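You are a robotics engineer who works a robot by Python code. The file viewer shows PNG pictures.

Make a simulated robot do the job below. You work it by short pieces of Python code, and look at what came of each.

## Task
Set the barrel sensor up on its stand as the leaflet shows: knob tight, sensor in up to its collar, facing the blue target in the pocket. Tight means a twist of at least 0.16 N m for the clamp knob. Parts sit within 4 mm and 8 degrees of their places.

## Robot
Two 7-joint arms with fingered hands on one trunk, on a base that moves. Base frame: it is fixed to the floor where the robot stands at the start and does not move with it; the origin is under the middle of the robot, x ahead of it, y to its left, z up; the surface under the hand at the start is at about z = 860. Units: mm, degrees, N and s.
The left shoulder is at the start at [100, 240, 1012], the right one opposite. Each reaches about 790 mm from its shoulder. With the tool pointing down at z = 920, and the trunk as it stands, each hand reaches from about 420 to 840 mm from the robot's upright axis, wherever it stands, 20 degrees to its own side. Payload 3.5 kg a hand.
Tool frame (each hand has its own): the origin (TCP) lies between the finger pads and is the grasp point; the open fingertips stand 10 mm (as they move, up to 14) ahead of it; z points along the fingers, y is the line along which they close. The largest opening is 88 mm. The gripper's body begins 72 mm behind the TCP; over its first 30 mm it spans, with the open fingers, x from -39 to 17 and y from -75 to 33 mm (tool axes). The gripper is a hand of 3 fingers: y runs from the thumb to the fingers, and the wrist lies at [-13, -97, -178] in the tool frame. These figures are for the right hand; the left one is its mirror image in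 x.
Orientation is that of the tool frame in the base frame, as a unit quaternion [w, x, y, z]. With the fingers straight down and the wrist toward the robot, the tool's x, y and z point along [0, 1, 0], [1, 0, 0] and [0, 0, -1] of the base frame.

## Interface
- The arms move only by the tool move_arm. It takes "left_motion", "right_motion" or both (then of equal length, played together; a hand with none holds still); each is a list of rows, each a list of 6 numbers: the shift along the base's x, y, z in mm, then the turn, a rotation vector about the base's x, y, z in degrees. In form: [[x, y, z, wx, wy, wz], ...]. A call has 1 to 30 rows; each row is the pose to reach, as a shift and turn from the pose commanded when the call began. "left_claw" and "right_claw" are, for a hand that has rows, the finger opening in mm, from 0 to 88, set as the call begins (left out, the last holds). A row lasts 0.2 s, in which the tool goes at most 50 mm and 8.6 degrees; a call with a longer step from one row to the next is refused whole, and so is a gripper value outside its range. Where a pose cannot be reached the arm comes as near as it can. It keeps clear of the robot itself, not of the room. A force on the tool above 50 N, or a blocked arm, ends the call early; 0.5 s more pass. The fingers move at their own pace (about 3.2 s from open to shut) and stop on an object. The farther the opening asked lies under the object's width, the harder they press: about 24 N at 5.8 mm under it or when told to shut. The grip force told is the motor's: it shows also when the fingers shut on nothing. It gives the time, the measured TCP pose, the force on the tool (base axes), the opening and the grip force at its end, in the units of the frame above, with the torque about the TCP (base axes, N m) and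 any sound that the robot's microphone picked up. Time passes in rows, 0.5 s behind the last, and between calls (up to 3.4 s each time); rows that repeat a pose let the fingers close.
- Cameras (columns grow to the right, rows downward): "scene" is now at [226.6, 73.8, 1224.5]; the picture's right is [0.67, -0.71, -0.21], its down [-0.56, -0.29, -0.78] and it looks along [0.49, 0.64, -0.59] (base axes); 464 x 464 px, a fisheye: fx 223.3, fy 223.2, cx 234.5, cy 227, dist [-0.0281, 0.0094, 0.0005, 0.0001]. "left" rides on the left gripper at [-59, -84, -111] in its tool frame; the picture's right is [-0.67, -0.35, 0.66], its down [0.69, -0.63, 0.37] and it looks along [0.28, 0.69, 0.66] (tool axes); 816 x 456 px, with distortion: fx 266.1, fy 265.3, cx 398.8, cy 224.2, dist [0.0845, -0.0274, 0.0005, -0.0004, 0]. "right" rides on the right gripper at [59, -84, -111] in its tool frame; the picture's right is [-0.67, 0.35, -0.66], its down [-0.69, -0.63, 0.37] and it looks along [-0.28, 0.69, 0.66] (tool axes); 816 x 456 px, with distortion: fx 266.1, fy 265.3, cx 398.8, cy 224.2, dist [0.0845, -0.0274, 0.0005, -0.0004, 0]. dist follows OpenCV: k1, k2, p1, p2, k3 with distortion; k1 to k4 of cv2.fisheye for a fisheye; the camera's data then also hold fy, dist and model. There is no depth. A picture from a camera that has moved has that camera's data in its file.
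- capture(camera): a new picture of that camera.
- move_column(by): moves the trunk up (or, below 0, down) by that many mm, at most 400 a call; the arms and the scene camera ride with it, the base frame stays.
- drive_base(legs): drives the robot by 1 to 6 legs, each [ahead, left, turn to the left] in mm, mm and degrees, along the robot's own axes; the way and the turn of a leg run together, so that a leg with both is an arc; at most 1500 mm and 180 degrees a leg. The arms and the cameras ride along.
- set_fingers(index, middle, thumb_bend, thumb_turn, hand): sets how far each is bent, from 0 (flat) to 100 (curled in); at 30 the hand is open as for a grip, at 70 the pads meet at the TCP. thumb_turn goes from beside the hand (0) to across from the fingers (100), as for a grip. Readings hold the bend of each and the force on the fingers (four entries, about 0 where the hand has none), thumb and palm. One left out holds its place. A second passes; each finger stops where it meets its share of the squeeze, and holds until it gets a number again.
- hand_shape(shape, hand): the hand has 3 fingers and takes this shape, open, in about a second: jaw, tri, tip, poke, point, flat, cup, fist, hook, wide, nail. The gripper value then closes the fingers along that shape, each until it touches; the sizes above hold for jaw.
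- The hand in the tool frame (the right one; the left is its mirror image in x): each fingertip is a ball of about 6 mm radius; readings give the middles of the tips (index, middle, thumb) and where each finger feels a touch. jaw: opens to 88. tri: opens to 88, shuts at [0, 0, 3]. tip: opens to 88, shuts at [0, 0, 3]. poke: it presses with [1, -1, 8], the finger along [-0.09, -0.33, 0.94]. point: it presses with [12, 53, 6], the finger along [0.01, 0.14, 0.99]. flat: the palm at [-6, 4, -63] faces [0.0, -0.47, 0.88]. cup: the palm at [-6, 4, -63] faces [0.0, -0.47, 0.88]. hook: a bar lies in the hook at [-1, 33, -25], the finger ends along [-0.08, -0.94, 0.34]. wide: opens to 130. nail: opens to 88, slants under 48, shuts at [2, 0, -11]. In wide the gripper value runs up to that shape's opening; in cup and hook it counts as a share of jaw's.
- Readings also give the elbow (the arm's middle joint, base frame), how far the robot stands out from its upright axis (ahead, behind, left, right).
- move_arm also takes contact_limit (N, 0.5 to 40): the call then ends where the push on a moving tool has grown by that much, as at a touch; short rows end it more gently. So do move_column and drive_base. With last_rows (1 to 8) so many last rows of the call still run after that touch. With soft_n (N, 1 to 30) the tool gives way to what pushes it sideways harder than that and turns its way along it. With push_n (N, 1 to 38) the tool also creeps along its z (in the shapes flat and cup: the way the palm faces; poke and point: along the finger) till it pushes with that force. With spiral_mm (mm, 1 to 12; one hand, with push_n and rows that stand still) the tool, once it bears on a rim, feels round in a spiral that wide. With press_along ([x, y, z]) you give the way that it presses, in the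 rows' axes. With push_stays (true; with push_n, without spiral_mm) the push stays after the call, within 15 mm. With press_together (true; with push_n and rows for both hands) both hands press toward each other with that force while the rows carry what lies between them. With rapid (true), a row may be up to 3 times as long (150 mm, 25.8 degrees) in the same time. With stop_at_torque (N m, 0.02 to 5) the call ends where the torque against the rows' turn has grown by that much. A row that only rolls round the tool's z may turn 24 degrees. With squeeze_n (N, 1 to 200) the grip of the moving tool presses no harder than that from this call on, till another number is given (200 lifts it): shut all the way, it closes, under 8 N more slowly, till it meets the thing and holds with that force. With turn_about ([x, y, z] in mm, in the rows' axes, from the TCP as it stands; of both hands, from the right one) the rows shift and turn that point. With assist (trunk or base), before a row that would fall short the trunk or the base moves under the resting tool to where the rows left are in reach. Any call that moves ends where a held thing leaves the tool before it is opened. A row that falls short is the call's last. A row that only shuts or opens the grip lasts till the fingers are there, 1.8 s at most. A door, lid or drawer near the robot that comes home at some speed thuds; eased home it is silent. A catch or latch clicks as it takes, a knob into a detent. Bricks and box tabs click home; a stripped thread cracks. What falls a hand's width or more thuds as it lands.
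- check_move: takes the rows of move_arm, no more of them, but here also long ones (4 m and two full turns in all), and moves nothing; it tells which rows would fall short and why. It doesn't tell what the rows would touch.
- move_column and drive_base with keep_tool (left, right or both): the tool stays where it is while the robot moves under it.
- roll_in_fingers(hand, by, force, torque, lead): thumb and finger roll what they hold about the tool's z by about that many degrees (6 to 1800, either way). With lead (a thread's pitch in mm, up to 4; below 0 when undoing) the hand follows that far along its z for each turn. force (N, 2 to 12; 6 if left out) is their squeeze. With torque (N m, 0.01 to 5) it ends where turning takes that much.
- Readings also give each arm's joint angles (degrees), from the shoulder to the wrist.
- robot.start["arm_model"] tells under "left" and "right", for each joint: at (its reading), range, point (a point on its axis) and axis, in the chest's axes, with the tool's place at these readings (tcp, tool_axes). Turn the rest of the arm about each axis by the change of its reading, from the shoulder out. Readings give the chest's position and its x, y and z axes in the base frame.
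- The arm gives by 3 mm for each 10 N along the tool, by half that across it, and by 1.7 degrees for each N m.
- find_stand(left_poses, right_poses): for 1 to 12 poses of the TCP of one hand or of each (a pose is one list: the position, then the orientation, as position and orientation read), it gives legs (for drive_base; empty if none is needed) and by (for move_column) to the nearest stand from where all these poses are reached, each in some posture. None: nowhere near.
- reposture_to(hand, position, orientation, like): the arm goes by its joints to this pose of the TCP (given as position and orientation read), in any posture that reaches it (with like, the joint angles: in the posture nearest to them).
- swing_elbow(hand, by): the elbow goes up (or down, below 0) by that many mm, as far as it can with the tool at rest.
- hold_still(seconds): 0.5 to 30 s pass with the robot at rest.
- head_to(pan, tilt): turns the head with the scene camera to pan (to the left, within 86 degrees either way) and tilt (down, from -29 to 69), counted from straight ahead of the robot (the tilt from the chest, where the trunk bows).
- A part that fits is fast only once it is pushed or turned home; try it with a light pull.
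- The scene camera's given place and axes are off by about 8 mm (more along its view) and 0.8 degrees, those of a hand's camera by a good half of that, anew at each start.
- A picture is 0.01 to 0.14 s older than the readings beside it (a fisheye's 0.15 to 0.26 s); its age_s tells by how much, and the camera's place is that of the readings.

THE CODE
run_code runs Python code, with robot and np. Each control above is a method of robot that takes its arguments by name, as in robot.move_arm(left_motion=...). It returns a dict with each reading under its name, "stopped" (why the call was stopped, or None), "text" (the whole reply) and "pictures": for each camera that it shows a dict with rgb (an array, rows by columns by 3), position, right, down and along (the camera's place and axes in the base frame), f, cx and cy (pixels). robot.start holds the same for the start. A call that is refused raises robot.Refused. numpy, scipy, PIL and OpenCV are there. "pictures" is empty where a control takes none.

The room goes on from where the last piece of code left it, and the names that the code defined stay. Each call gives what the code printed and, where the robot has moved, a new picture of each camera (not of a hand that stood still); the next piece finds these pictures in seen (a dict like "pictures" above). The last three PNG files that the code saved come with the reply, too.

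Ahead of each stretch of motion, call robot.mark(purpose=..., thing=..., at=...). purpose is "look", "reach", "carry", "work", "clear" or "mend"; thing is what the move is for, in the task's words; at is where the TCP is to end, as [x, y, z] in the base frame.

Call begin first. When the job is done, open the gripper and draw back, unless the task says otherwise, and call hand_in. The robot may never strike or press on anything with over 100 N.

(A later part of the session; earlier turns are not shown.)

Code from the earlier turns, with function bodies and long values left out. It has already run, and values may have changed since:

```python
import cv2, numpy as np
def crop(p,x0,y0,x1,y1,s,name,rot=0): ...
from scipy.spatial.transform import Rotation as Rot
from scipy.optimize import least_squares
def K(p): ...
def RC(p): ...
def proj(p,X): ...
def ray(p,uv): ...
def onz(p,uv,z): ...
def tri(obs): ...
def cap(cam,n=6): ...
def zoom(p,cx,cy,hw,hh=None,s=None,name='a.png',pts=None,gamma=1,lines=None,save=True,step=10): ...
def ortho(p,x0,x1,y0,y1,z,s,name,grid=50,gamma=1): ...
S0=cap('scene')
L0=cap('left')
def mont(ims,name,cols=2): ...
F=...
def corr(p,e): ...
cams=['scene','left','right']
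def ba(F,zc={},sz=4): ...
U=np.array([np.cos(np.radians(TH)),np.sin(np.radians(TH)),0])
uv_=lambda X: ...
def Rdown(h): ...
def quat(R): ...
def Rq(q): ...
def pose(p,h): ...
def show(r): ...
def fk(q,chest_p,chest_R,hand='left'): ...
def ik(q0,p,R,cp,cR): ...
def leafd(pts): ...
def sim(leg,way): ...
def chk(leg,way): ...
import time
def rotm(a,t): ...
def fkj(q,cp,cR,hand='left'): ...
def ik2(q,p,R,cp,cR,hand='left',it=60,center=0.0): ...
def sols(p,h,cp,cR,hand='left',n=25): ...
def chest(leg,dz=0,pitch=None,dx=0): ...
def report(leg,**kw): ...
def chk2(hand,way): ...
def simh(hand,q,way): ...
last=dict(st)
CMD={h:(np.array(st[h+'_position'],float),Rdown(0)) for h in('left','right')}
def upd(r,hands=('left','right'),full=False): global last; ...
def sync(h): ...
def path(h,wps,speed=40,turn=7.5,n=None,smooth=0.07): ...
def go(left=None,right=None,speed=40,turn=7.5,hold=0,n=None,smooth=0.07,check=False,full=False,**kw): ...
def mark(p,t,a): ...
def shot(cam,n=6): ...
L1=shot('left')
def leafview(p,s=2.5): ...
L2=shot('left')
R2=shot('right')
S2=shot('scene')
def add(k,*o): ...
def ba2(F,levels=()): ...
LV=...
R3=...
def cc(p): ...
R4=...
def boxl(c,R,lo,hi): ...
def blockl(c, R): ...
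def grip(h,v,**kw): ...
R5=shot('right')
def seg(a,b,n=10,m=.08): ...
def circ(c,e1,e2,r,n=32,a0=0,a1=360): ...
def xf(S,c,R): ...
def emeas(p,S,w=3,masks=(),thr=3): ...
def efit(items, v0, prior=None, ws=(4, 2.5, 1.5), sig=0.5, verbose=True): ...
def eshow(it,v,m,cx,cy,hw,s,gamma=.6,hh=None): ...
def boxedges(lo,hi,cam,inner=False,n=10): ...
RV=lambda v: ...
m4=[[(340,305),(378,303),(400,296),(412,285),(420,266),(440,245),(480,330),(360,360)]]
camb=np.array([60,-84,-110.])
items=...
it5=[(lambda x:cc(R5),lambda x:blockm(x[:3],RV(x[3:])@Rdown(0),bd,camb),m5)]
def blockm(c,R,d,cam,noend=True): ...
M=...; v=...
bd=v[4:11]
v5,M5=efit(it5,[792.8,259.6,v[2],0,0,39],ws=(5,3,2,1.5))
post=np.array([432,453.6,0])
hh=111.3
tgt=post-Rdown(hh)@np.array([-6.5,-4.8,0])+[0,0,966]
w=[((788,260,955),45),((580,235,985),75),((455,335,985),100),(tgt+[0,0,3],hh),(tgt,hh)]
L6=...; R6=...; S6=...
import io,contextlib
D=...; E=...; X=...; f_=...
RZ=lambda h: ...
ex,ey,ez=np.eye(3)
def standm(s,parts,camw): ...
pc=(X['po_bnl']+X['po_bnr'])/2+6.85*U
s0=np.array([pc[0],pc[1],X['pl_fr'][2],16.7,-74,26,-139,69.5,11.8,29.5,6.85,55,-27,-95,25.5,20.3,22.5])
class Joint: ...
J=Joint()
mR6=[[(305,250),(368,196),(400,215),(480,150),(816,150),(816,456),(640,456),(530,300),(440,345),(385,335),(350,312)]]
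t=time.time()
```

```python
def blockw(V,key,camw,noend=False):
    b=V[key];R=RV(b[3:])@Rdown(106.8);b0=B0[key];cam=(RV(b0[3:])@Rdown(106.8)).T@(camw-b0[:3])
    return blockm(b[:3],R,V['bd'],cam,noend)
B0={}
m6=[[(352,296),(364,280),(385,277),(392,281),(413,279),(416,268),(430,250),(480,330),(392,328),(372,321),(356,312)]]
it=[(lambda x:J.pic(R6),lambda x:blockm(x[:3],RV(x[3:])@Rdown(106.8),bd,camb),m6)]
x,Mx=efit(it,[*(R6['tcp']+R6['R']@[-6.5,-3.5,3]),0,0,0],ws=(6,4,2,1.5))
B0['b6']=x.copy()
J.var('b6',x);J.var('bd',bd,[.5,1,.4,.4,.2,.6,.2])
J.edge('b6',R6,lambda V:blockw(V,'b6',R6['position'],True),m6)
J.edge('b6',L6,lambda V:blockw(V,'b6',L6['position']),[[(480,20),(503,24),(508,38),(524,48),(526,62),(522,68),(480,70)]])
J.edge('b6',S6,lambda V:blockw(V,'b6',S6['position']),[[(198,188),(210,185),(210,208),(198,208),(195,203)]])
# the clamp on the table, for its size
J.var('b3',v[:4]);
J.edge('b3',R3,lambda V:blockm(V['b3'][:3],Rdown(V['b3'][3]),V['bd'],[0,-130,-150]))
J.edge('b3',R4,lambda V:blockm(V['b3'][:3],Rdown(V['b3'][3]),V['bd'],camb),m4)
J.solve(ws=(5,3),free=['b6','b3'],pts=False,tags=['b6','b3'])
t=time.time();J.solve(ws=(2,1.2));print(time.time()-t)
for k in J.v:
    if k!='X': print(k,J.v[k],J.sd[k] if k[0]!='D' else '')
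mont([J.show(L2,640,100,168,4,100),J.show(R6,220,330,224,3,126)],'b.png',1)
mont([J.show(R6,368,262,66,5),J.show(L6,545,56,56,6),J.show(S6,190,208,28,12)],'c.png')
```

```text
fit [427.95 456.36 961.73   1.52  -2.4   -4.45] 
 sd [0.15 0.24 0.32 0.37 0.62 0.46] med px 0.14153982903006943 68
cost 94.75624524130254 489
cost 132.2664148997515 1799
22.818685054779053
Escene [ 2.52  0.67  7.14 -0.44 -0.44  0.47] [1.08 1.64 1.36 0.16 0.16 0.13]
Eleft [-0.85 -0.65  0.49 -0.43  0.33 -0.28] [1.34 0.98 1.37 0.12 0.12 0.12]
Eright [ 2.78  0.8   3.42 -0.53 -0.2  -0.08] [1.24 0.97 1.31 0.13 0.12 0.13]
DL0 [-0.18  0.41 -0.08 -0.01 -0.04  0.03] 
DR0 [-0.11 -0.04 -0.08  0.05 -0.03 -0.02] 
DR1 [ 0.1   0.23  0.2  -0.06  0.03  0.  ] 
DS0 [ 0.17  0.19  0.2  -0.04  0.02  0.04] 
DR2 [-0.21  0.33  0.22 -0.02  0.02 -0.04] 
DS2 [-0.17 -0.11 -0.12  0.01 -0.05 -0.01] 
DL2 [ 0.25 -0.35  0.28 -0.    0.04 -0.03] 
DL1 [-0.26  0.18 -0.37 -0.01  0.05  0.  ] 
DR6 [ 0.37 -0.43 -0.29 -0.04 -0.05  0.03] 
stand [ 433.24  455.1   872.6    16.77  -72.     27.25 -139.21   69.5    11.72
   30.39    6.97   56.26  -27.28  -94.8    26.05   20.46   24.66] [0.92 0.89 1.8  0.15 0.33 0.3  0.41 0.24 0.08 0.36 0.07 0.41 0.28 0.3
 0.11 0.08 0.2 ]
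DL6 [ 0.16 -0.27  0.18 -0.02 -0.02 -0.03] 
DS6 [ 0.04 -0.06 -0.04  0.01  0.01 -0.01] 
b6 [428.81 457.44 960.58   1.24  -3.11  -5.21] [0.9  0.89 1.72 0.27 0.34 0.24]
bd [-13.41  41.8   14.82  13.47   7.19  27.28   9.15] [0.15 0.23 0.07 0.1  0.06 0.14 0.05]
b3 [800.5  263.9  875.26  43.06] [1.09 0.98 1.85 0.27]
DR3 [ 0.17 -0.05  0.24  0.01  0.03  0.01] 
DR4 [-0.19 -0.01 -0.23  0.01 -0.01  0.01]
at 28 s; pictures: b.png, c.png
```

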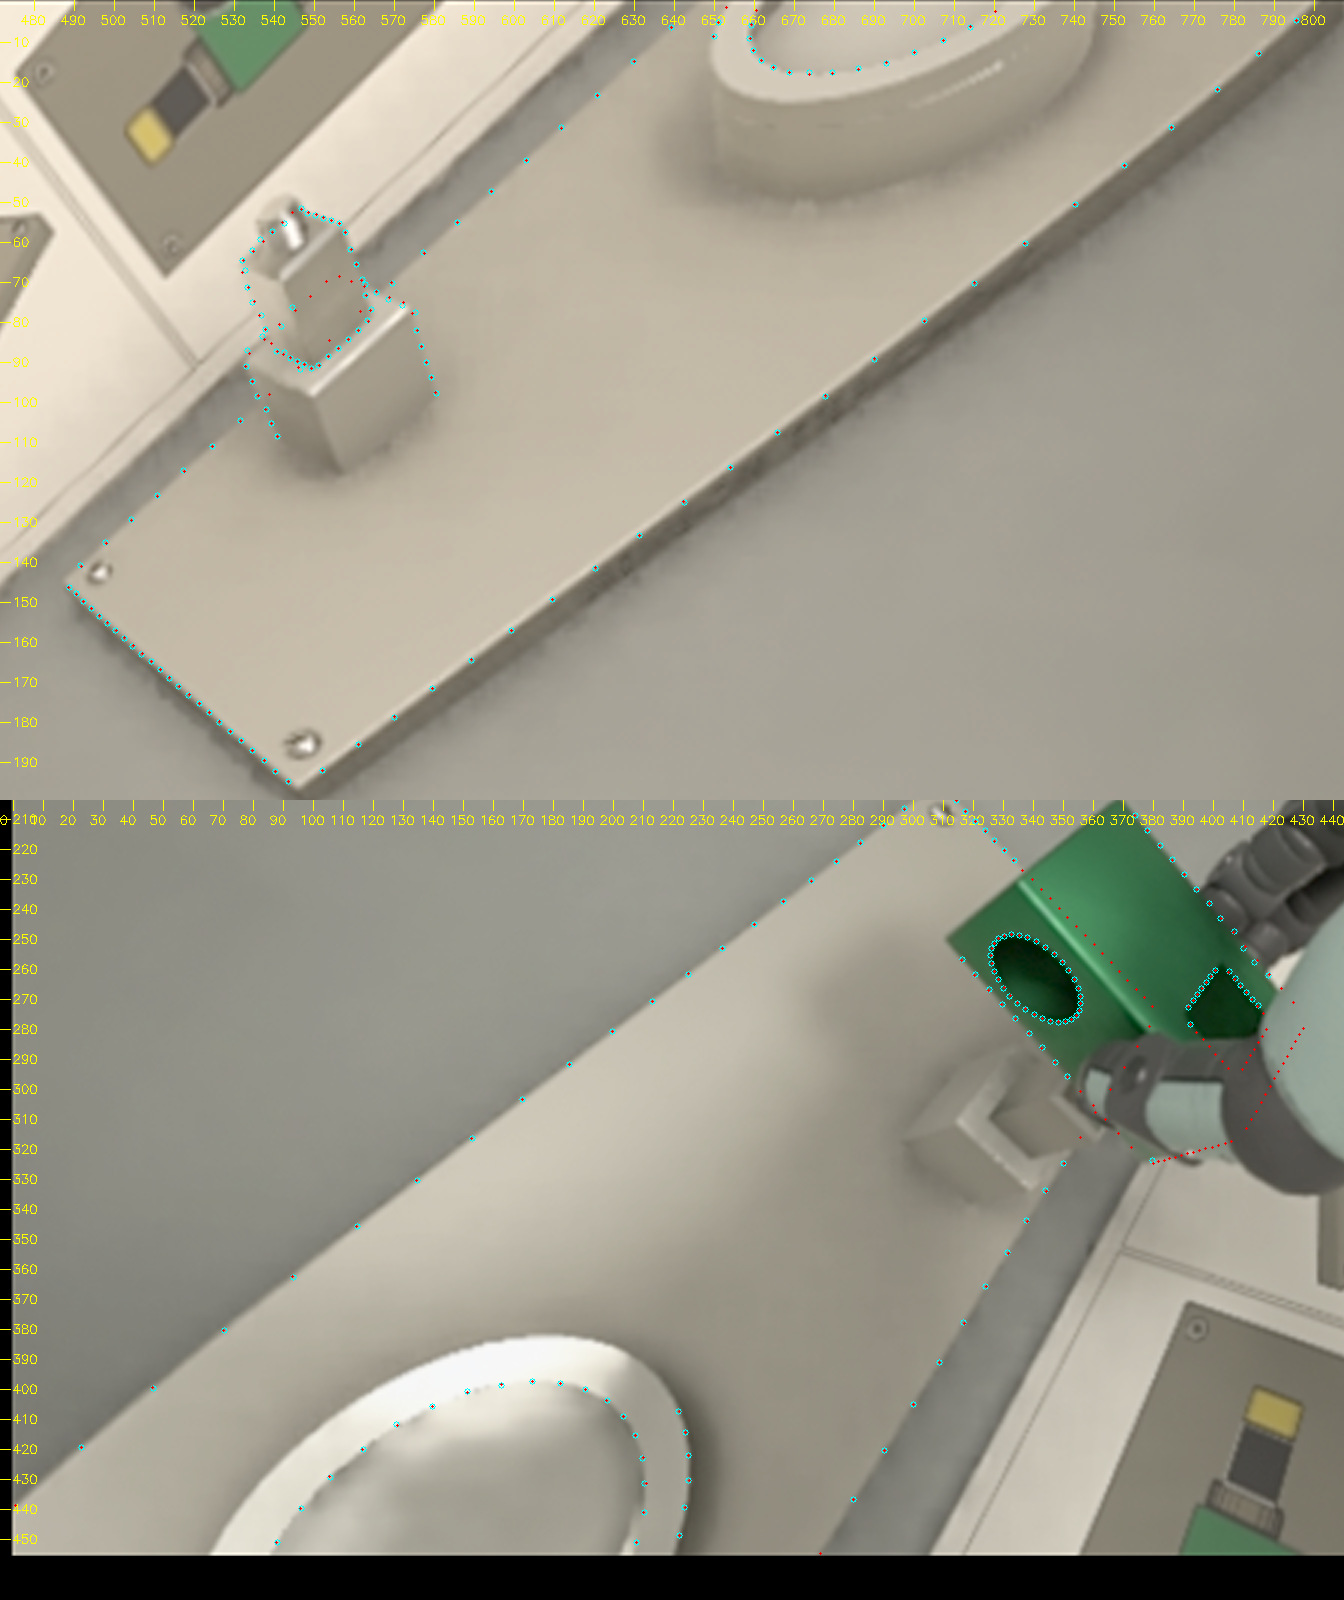

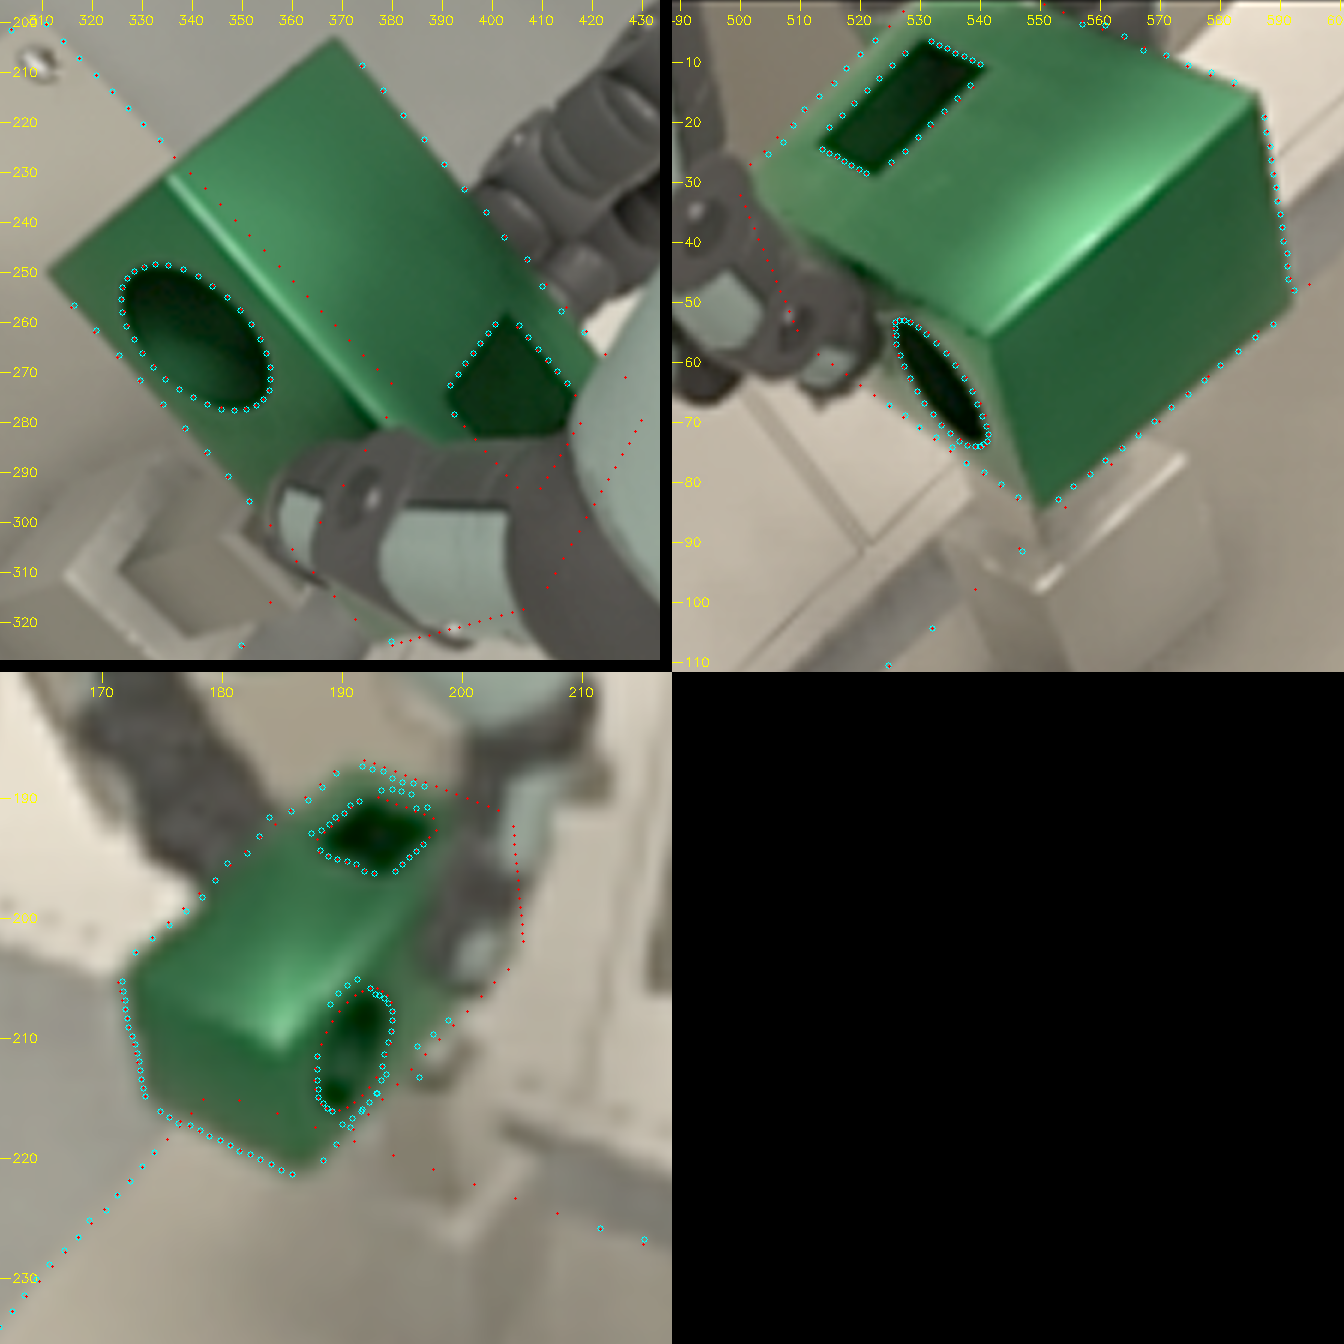

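```python
def objmove(h,c,dR,cnew):
    pm=np.array(last[h+'_position']);pc_,Rc_=CMD[h]
    return (pc_+(np.array(cnew)+dR@(pm-c)-pm),dR@Rc_)
b=J.v['b6'];sp_=J.v['stand'];dR=RV(b[3:]).T
w=[objmove('right',b[:3],dR,[sp_[0],sp_[1],z]) for z in(955,945.5)]
mark('carry','green clamp',w[-1][0]-[0,0,29])
r=go(right=w,speed=5,turn=2.5,contact_limit=6)
def shots(i,cs='RLS'):
    out=[]
    for c in cs:
        p=shot({'R':'right','L':'left','S':'scene'}[c]);p['name']=c+str(i);globals()[p['name']]=p;out.append(p)
    return out
shots(7)
mont([zoom(R7,355,275,84,s=4,save=False,gamma=.6),zoom(L7,545,70,56,s=6,save=False,gamma=.6),zoom(S7,200,215,33,s=10,save=False,gamma=.6)],'a7.png')
```

```text
t 29.4 stopped None
right [428.3, 453.9, 950.3] h 116.3 z [-0.054, -0.025, -0.998] F [0.3, -0.1, 0.0] T [-0.02, 0.0, -0.01] open 20.0 grip 23.8 ff [15.9, 8.0, 0.1, 0.0, 23.8, 0.0] q [121.0, 55.0, -86.0, 92.0, 133.0, -59.0, 9.0] elbow [568.9, 97.4, 1130.4]
{'right_touch': [[1.4, 13.5, 3.1], [-10.4, 13.1, 4.7], [-2.7, -17.4, 1.6]], "right joints allow a turn about the tool's z of": [140.0, -60.0]}
at 29 s; pictures: scene, right, a7.png
```

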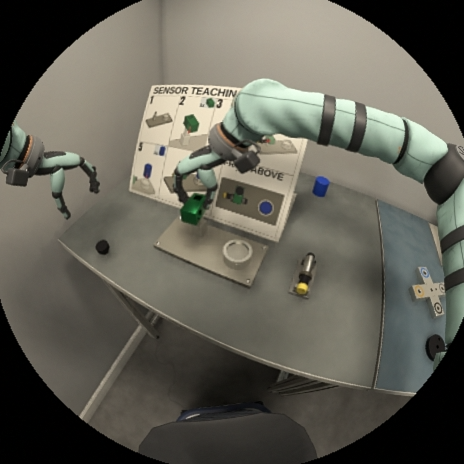

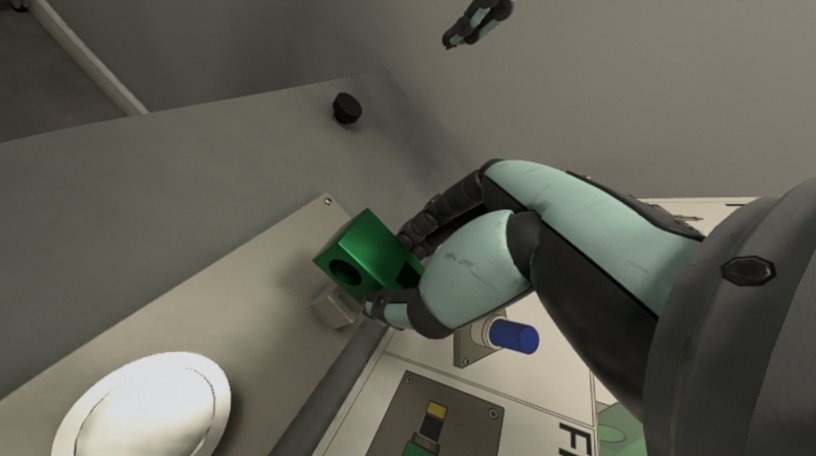

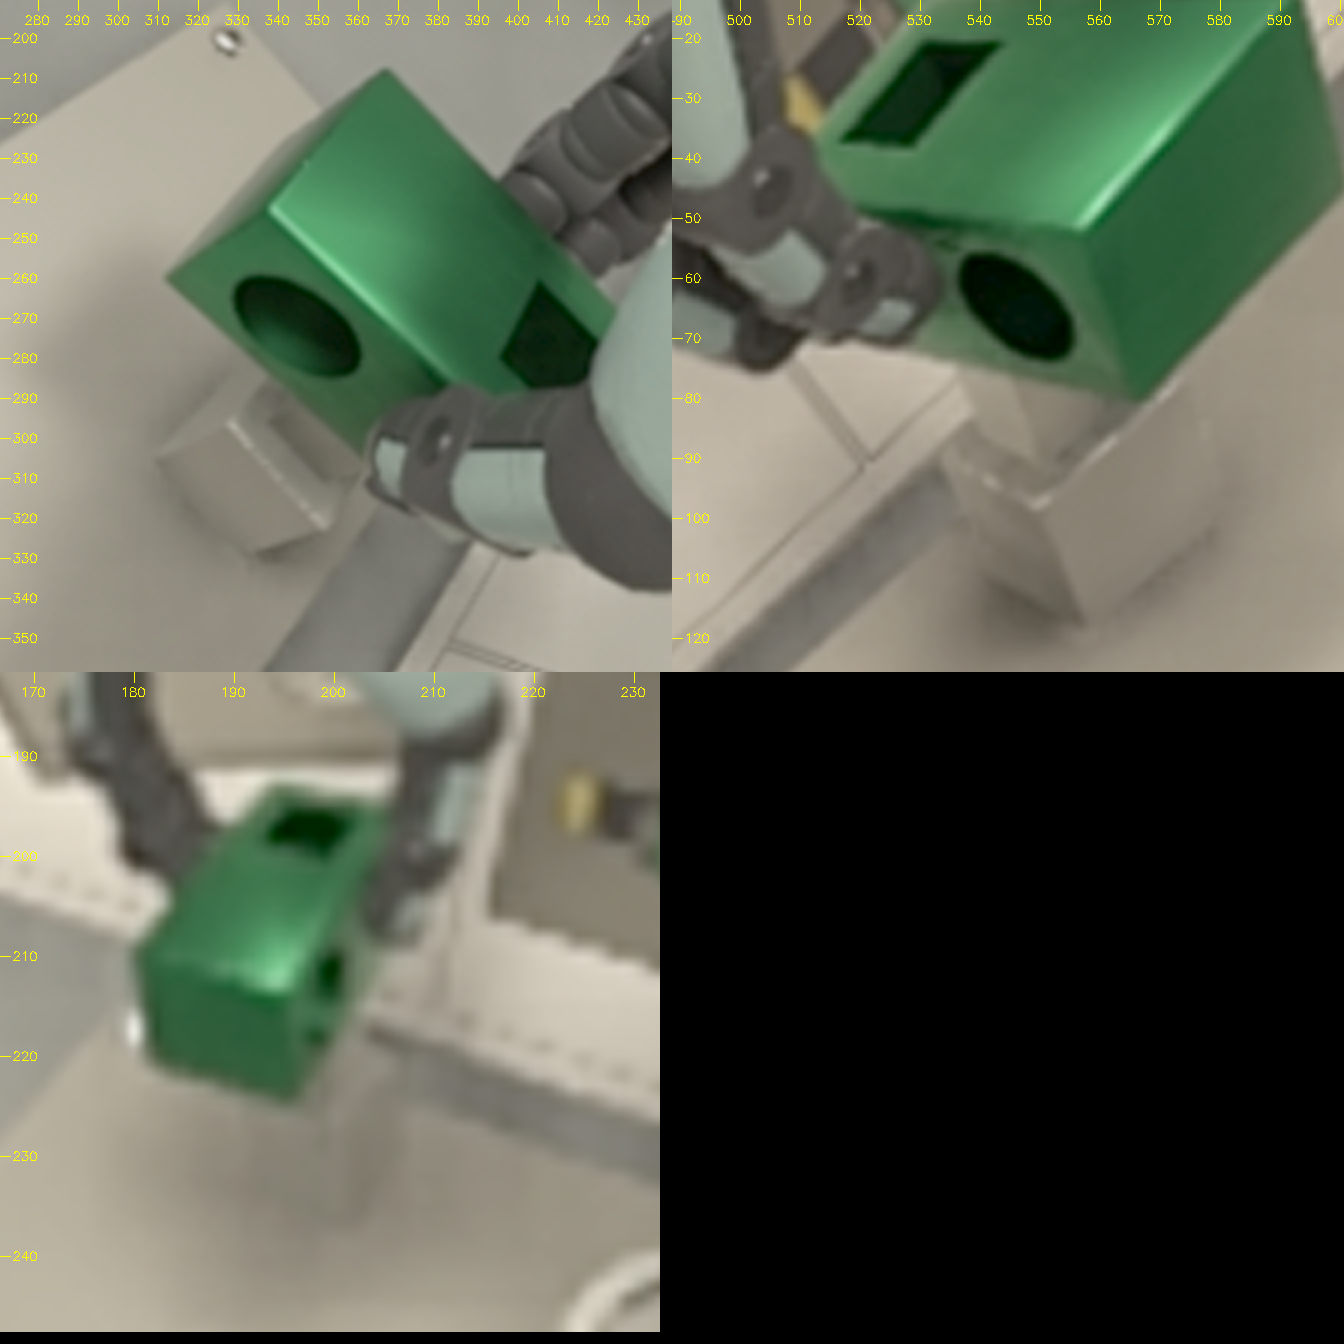

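```python
def fitblock(i,x0,mR,mL,mS,mRs,ws=(8,5,3)):
    Rr,Ll,Ss=[globals()[c+str(i)] for c in 'RLS'];k='b%d'%i
    B0[k]=np.array(x0,float);J.var(k,x0)
    J.edge(k,Rr,lambda V:blockw(V,k,Rr['position'],True),mR)
    J.edge(k,Ll,lambda V:blockw(V,k,Ll['position']),mL)
    J.edge(k,Ss,lambda V:blockw(V,k,Ss['position'])[:-32],mS)
    for p,mk in((Rr,mRs),(Ll,[[(480,0),(610,0),(610,70),(530,110)]]),(Ss,[[(170,185),(215,185),(212,234),(175,228)]])):
        J.edge('st%d'%i,p,lambda V,p=p:standm(V['stand'],'plate pocket',p['position']),mk)
    J.solve(ws=(3,1.5),free=['D'+p['name'] for p in(Rr,Ll,Ss)],pts=False,tags=['st%d'%i])
    J.solve(ws=ws,free=[k],pts=False,tags=[k])
    J.solve(ws=(2,1.2),free=[k]+['D'+p['name'] for p in(Rr,Ll,Ss)],pts=False,tags=[k,'st%d'%i])
    print(k,J.v[k],J.sd[k],[J.v['D'+p['name']] for p in(Rr,Ll,Ss)])
m7=[[(359,300),(370,285),(389,282),(396,286),(415,284),(418,272),(432,252),(480,330),(392,334),(378,325),(360,316)]]
fitblock(7,[434.5,454,945.5,0,2,7],m7,[[(480,20),(505,30),(514,38),(520,48),(533,54),(536,64),(528,75),(480,80)]],[[(205,188),(220,185),(215,211),(204,211),(201,205)]],mR6)
mont([J.show(R7,368,262,66,5),J.show(L7,550,60,56,6),J.show(S7,195,210,28,12)],'c7.png')
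```

```text
cost 17.322450418402283 291
cost 43.13405037881111 280
cost 44.57672962875832 565
b7 [437.03 456.53 945.56  -0.87   1.32   6.93] [0.13 0.12 0.16 0.26 0.25 0.18] [array([ 0.52, -0.39, -1.03, -0.02, -0.04,  0.02]), array([-0.12, -0.36,  0.1 , -0.  ,  0.  , -0.01]), array([ 0.15,  0.07,  0.16,  0.01,  0.03, -0.02])]
at 29 s; pictures: c7.png
```

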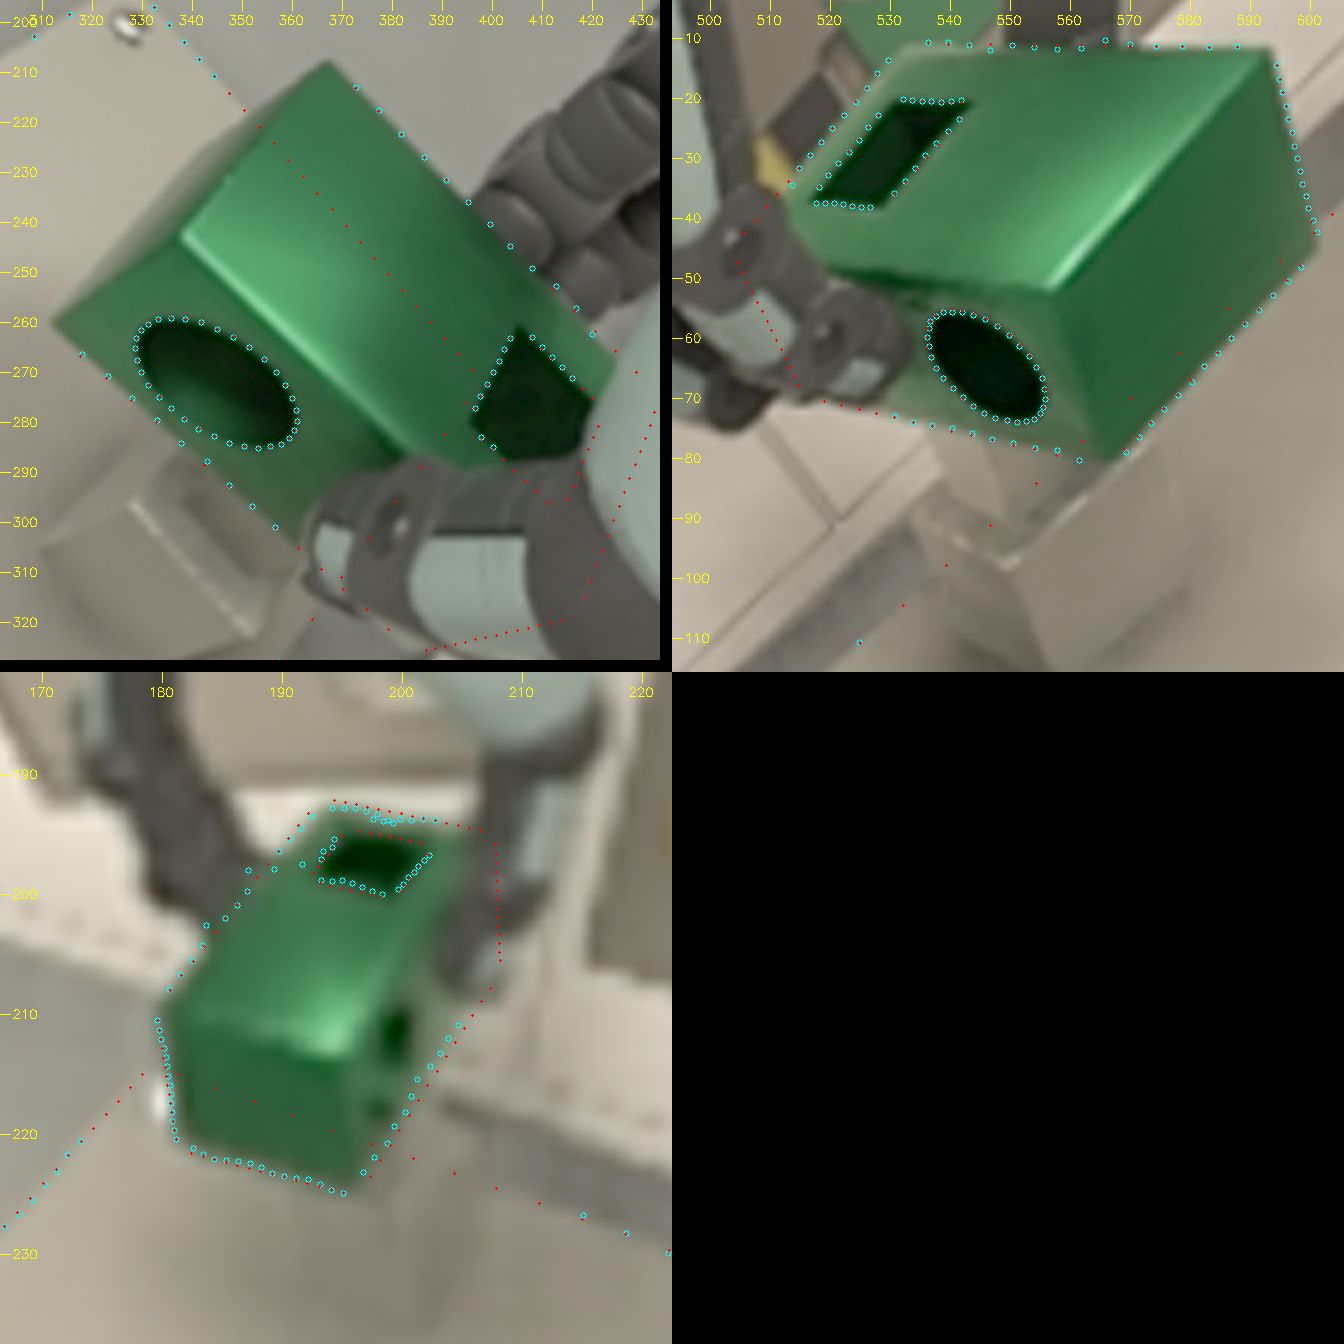

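```python
for p in(R5,R6,R7): print(p['tips'].tolist())
for p,k in((R6,'b6'),(R7,'b7')):
    b=J.v[k];print(p['R'].T@(b[:3]-p['tcp']),np.degrees(Rot.from_matrix(p['R'].T@RV(b[3:])@Rdown(106.8)).as_rotvec()))
print(last['right_bend'])
a=robot.capture(camera='right');print(a['taken'],a['text'])
a=a['pictures']['right']
mont([zoom(p,410,265,110,s=3,save=False,gamma=.6) for p in(R5,R6,R7,a)],'d7.png')
```

```text
[[4.7, 16.5, 4.2], [-10.1, 17.8, 3.5], [1.8, -18.4, 1.9]]
[[2.3, 17.3, 3.1], [-8.5, 15.5, 3.1], [2.1, -19.7, 1.9]]
[[0.8, 15.6, 2.6], [-10.3, 16.6, 4.0], [-2.8, -19.7, 2.0]]
[-7.14 -2.66  4.92] [ 0.19 -3.31  9.71]
[-9.26 -1.52  4.19] [ 0.33 -1.85  2.55]
[60.0, 60.0, 60.0, 100.0]
 taken
at 29 s; pictures: d7.png
```

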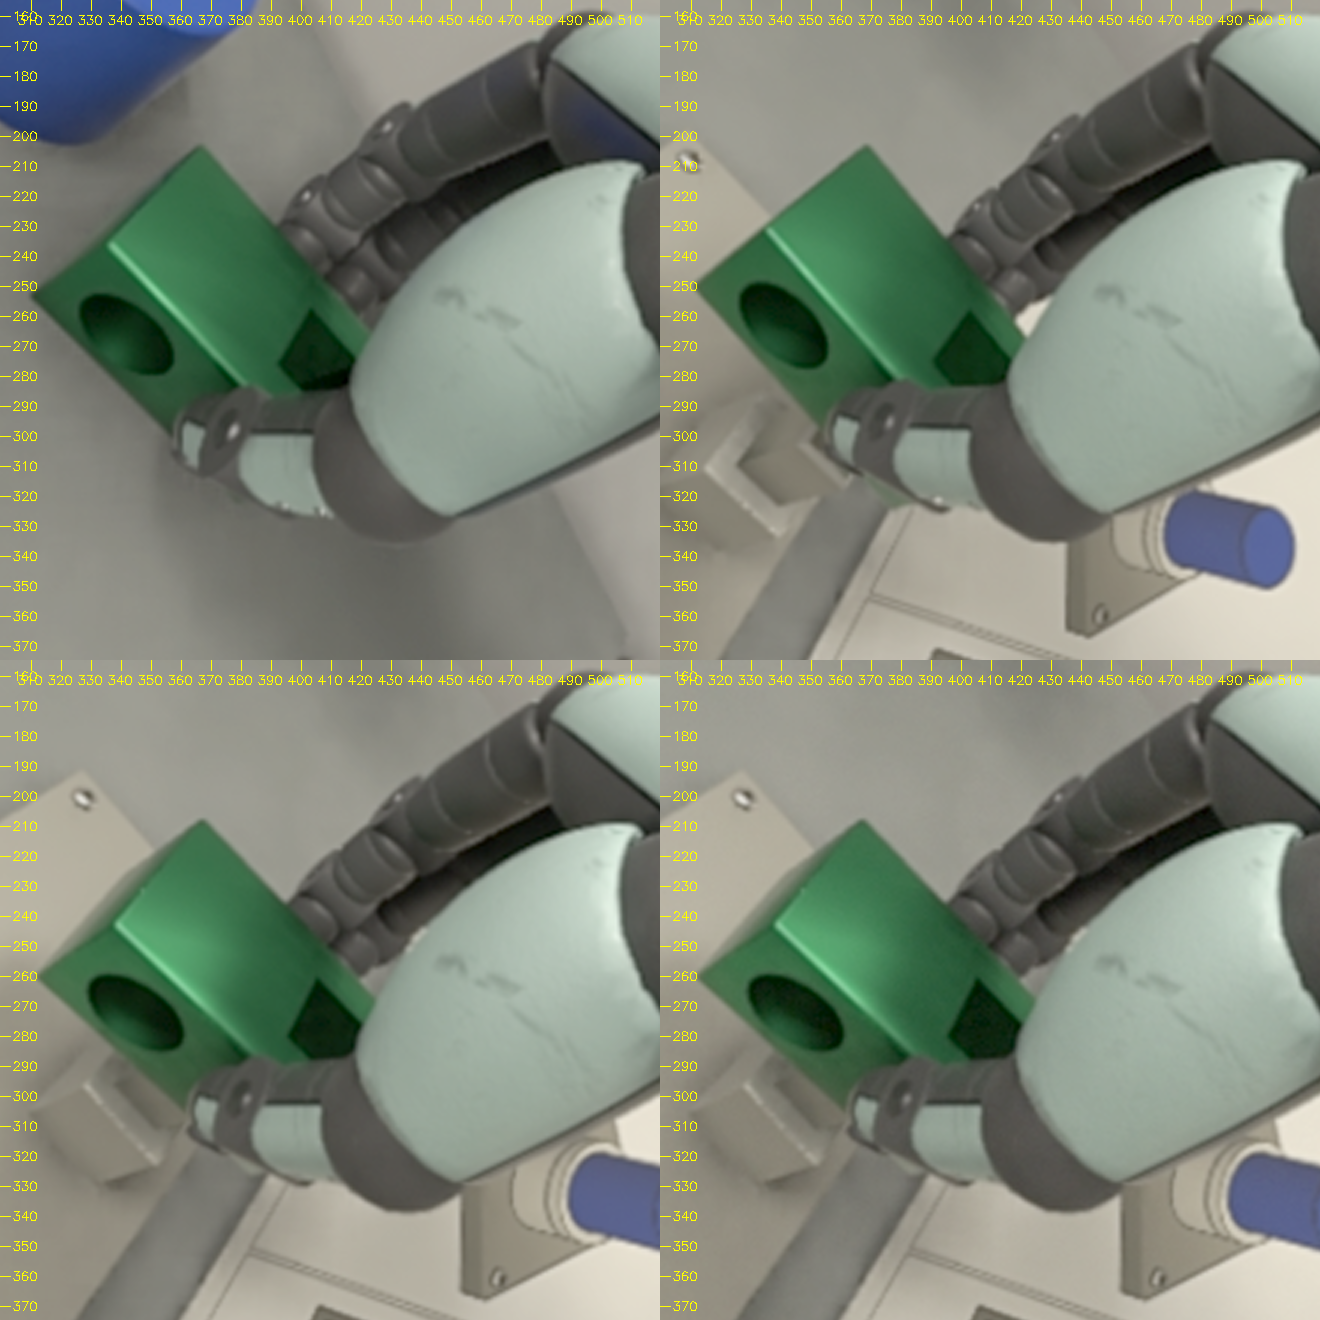

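```python
b=J.v['b7'];dR=RV([-.5,.8,5.0]).T
w=[objmove('right',b[:3]-[.7,.4,0],dR,[sp_[0],sp_[1],944.5])]
r=go(right=w,n=3,right_claw=0,squeeze_n=12)
shots(8);print(R8['tips'])
m8=[[(352,296),(364,280),(385,277),(392,281),(413,279),(416,268),(430,250),(480,330),(392,334),(372,325),(356,316)]]
fitblock(8,[433.5,455.3,944.5,0,0,1],m8,[[(480,20),(505,30),(512,38),(518,48),(531,54),(533,68),(525,80),(480,84)]],[[(203,188),(220,185),(215,213),(202,213),(199,205)]],mR6)
mont([J.show(R8,368,262,66,5),J.show(L8,550,66,56,6),J.show(S8,195,210,28,12)],'c8.png')
```

```text
t 30.5 stopped None
right [425.4, 452.7, 949.4] h 111.6 z [-0.043, -0.01, -0.999] F [-1.0, 0.7, -0.7] T [-0.03, -0.01, -0.02] open 23.3 grip 12.3 ff [7.9, 4.9, 0.0, 0.1, 12.4, 0.0] q [123.0, 56.0, -89.0, 95.0, 127.0, -56.0, 17.0] elbow [564.0, 91.1, 1145.2]
{'right_touch': [[6.3, 12.6, 2.9], [-9.0, 14.1, 2.7], [-1.1, -16.4, 1.9]], "right joints allow a turn about the tool's z of": [130.0, -70.0]}
[[  5.   17.4   2.9]
 [ -8.5  17.4   3.5]
 [ -1.8 -20.3   2. ]]
cost 14.951159289590018 286
cost 51.56295052796337 274
cost 45.497740713579404 552
b8 [433.47 455.08 944.38  -0.21  -0.13   7.53] [0.13 0.12 0.17 0.27 0.28 0.19] [array([-0.14, -0.27, -0.08,  0.02, -0.05,  0.  ]), array([ 0.07, -0.33,  0.31, -0.02,  0.  , -0.02]), array([ 0.06, -0.19, -0.5 ,  0.01,  0.02,  0.01])]
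at 30 s; pictures: scene, right, c8.png
```

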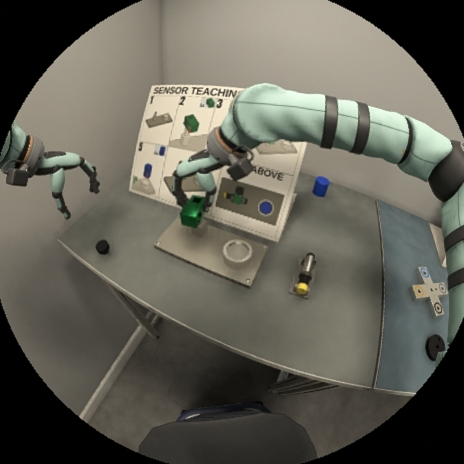

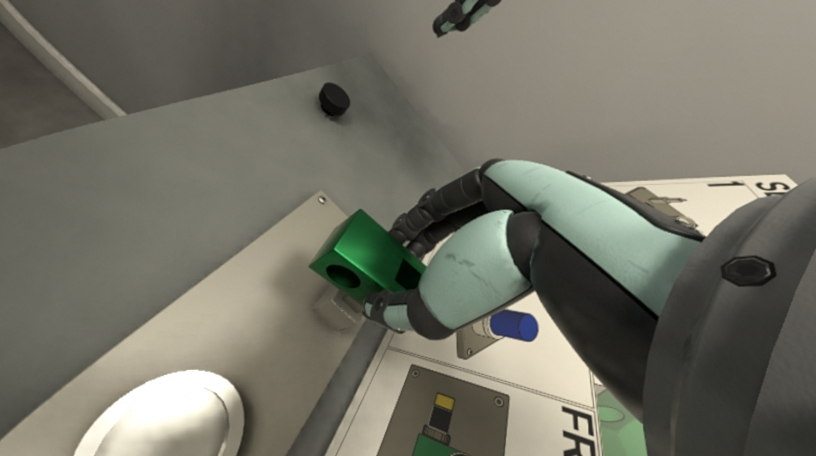

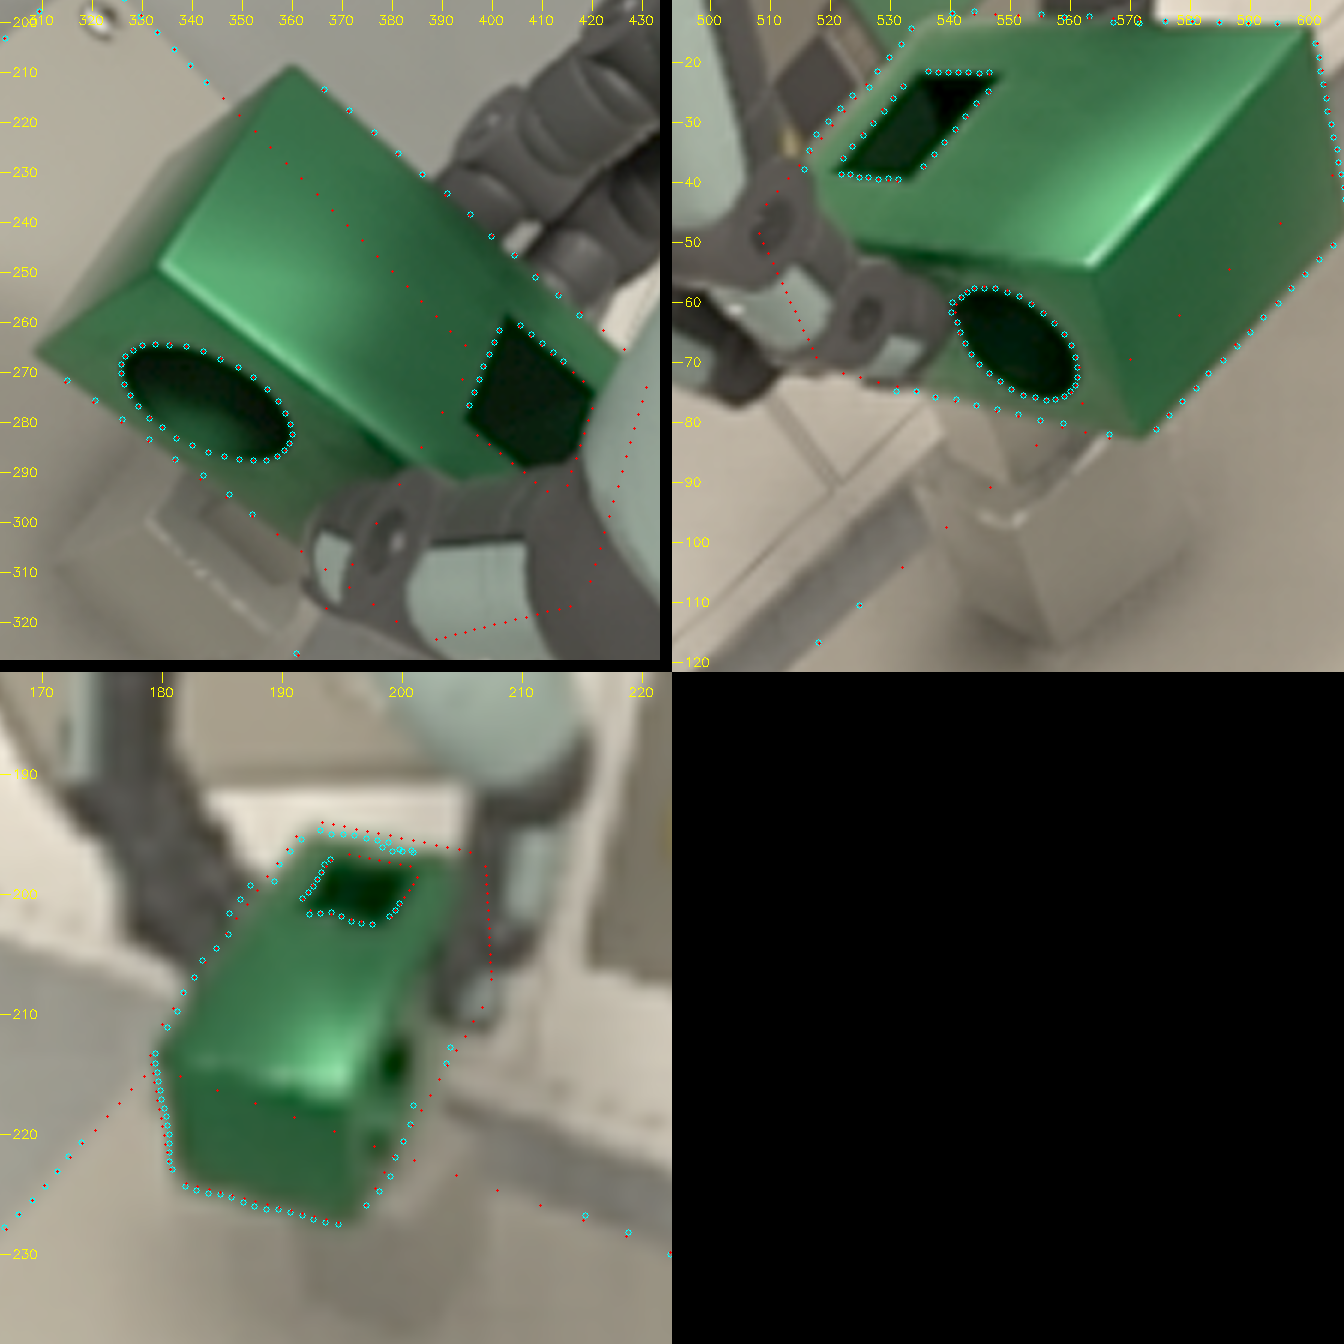

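```python
def rows_(h,poses):
    p0,R0_=CMD[h]; return [np.r_[p-p0,np.degrees(Rot.from_matrix(R@R0_.T).as_rotvec())].round(3).tolist() for p,R in poses]
def run(h,poses,full=False,**kw):
    r=robot.move_arm(**{h+'_motion':rows_(h,poses)},**kw);upd(r,[h],full)
    if r['stopped'] or 'push_n' in kw or 'soft_n' in kw: sync(h)
    else: CMD[h]=poses[-1]
    return r
b=J.v['b8']
ps_=[objmove('right',b[:3],RV(b[3:]*a).T,[sp_[0],sp_[1],z]) for a,z in[(.5,944.4),(1,944),(1,943.2),(1,942.2),(1,941),(1,939.5),(1,937),(1,933),(1,929),(1,925),(1,921),(1,918),(1,916),(1,914.5),(1,913.5)]]
r=run('right',ps_,contact_limit=5)
shots(9);print(R9['tips'])
```

```text
t 32.8 stopped stopped in row 9 (right hand): the force on the tool changed by as much as was asked; the commanded pose now lies on the row's line, as far along as the tool got
right [422.5, 454.7, 943.3] h 104.2 z [-0.042, 0.001, -0.999] F [-0.4, -0.1, 0.6] T [0.0, -0.01, 0.0] open 23.9 grip 11.9 ff [8.0, 4.5, 0.0, 0.0, 12.2, 0.0] q [127.0, 56.0, -94.0, 98.0, 120.0, -51.0, 28.0] elbow [557.8, 91.6, 1157.8]
{'right_touch': [[5.6, 14.5, 2.7], [-9.7, 13.5, 2.7], [1.3, -17.1, 2.6]], "right joints allow a turn about the tool's z of": [130.0, -80.0], 'stopped in row 9 (right hand)': "the force on the tool changed by as much as was asked; the commanded pose now lies on the row's line, as far along as the tool got"}
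[[  5.   17.4   2.9]
 [ -9.9  16.4   2.5]
 [  1.  -20.    2.5]]
at 33 s; pictures: scene, right
```

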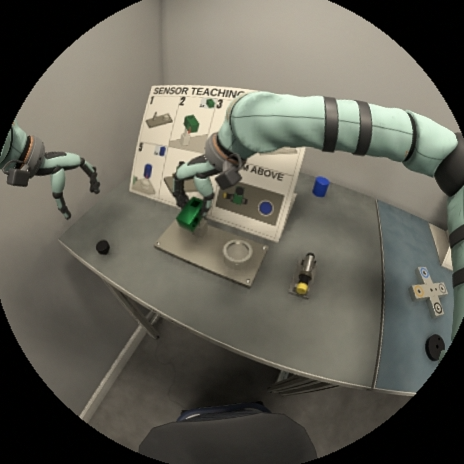

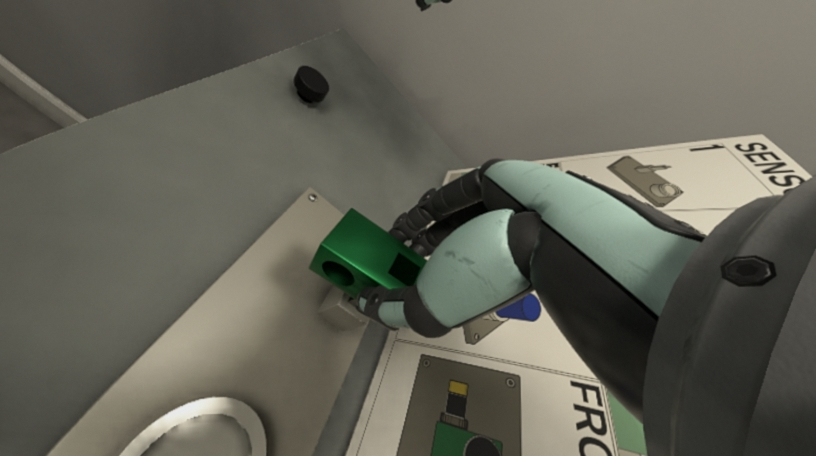

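```python
m9=[[(352,298),(364,283),(385,280),(392,284),(413,281),(416,268),(430,250),(480,330),(392,334),(372,325),(356,316)]]
it=[(lambda x:corr(R9,J.v['Eright']),lambda x:blockm(x[:3],RV(x[3:])@Rdown(106.8),J.v['bd'],camb),m9)]
x,Mx=efit(it,[431,455,941,2,-8,0],ws=(8,6,4,2,1.5))
fitblock(9,x,m9,[[(480,20),(505,30),(512,42),(518,52),(531,58),(533,74),(525,86),(480,90)]],[[(201,188),(220,185),(215,217),(200,217),(197,207)]],mR6,ws=(5,3))
mont([J.show(R9,368,262,66,5),J.show(L9,550,66,56,6),J.show(S9,195,214,28,12)],'c9.png')
```

```text
fit [429.27 455.06 943.19   4.92 -13.24  -3.3 ] 
 sd [0.15 0.37 0.51 0.44 0.86 0.63] med px 0.13002597258228143 71
cost 18.098471733442103 281
cost 59.08908236201314 278
cost 53.903785953464364 546
b9 [429.92 453.97 942.06   4.57 -13.68  -4.13] [0.12 0.13 0.18 0.29 0.34 0.2 ] [array([-0.66,  0.89,  0.25, -0.11, -0.08, -0.01]), array([-0.11, -0.33,  0.32, -0.01, -0.02, -0.02]), array([ 0.  , -0.05, -0.37,  0.01,  0.01, -0.05])]
at 33 s; pictures: c9.png
```

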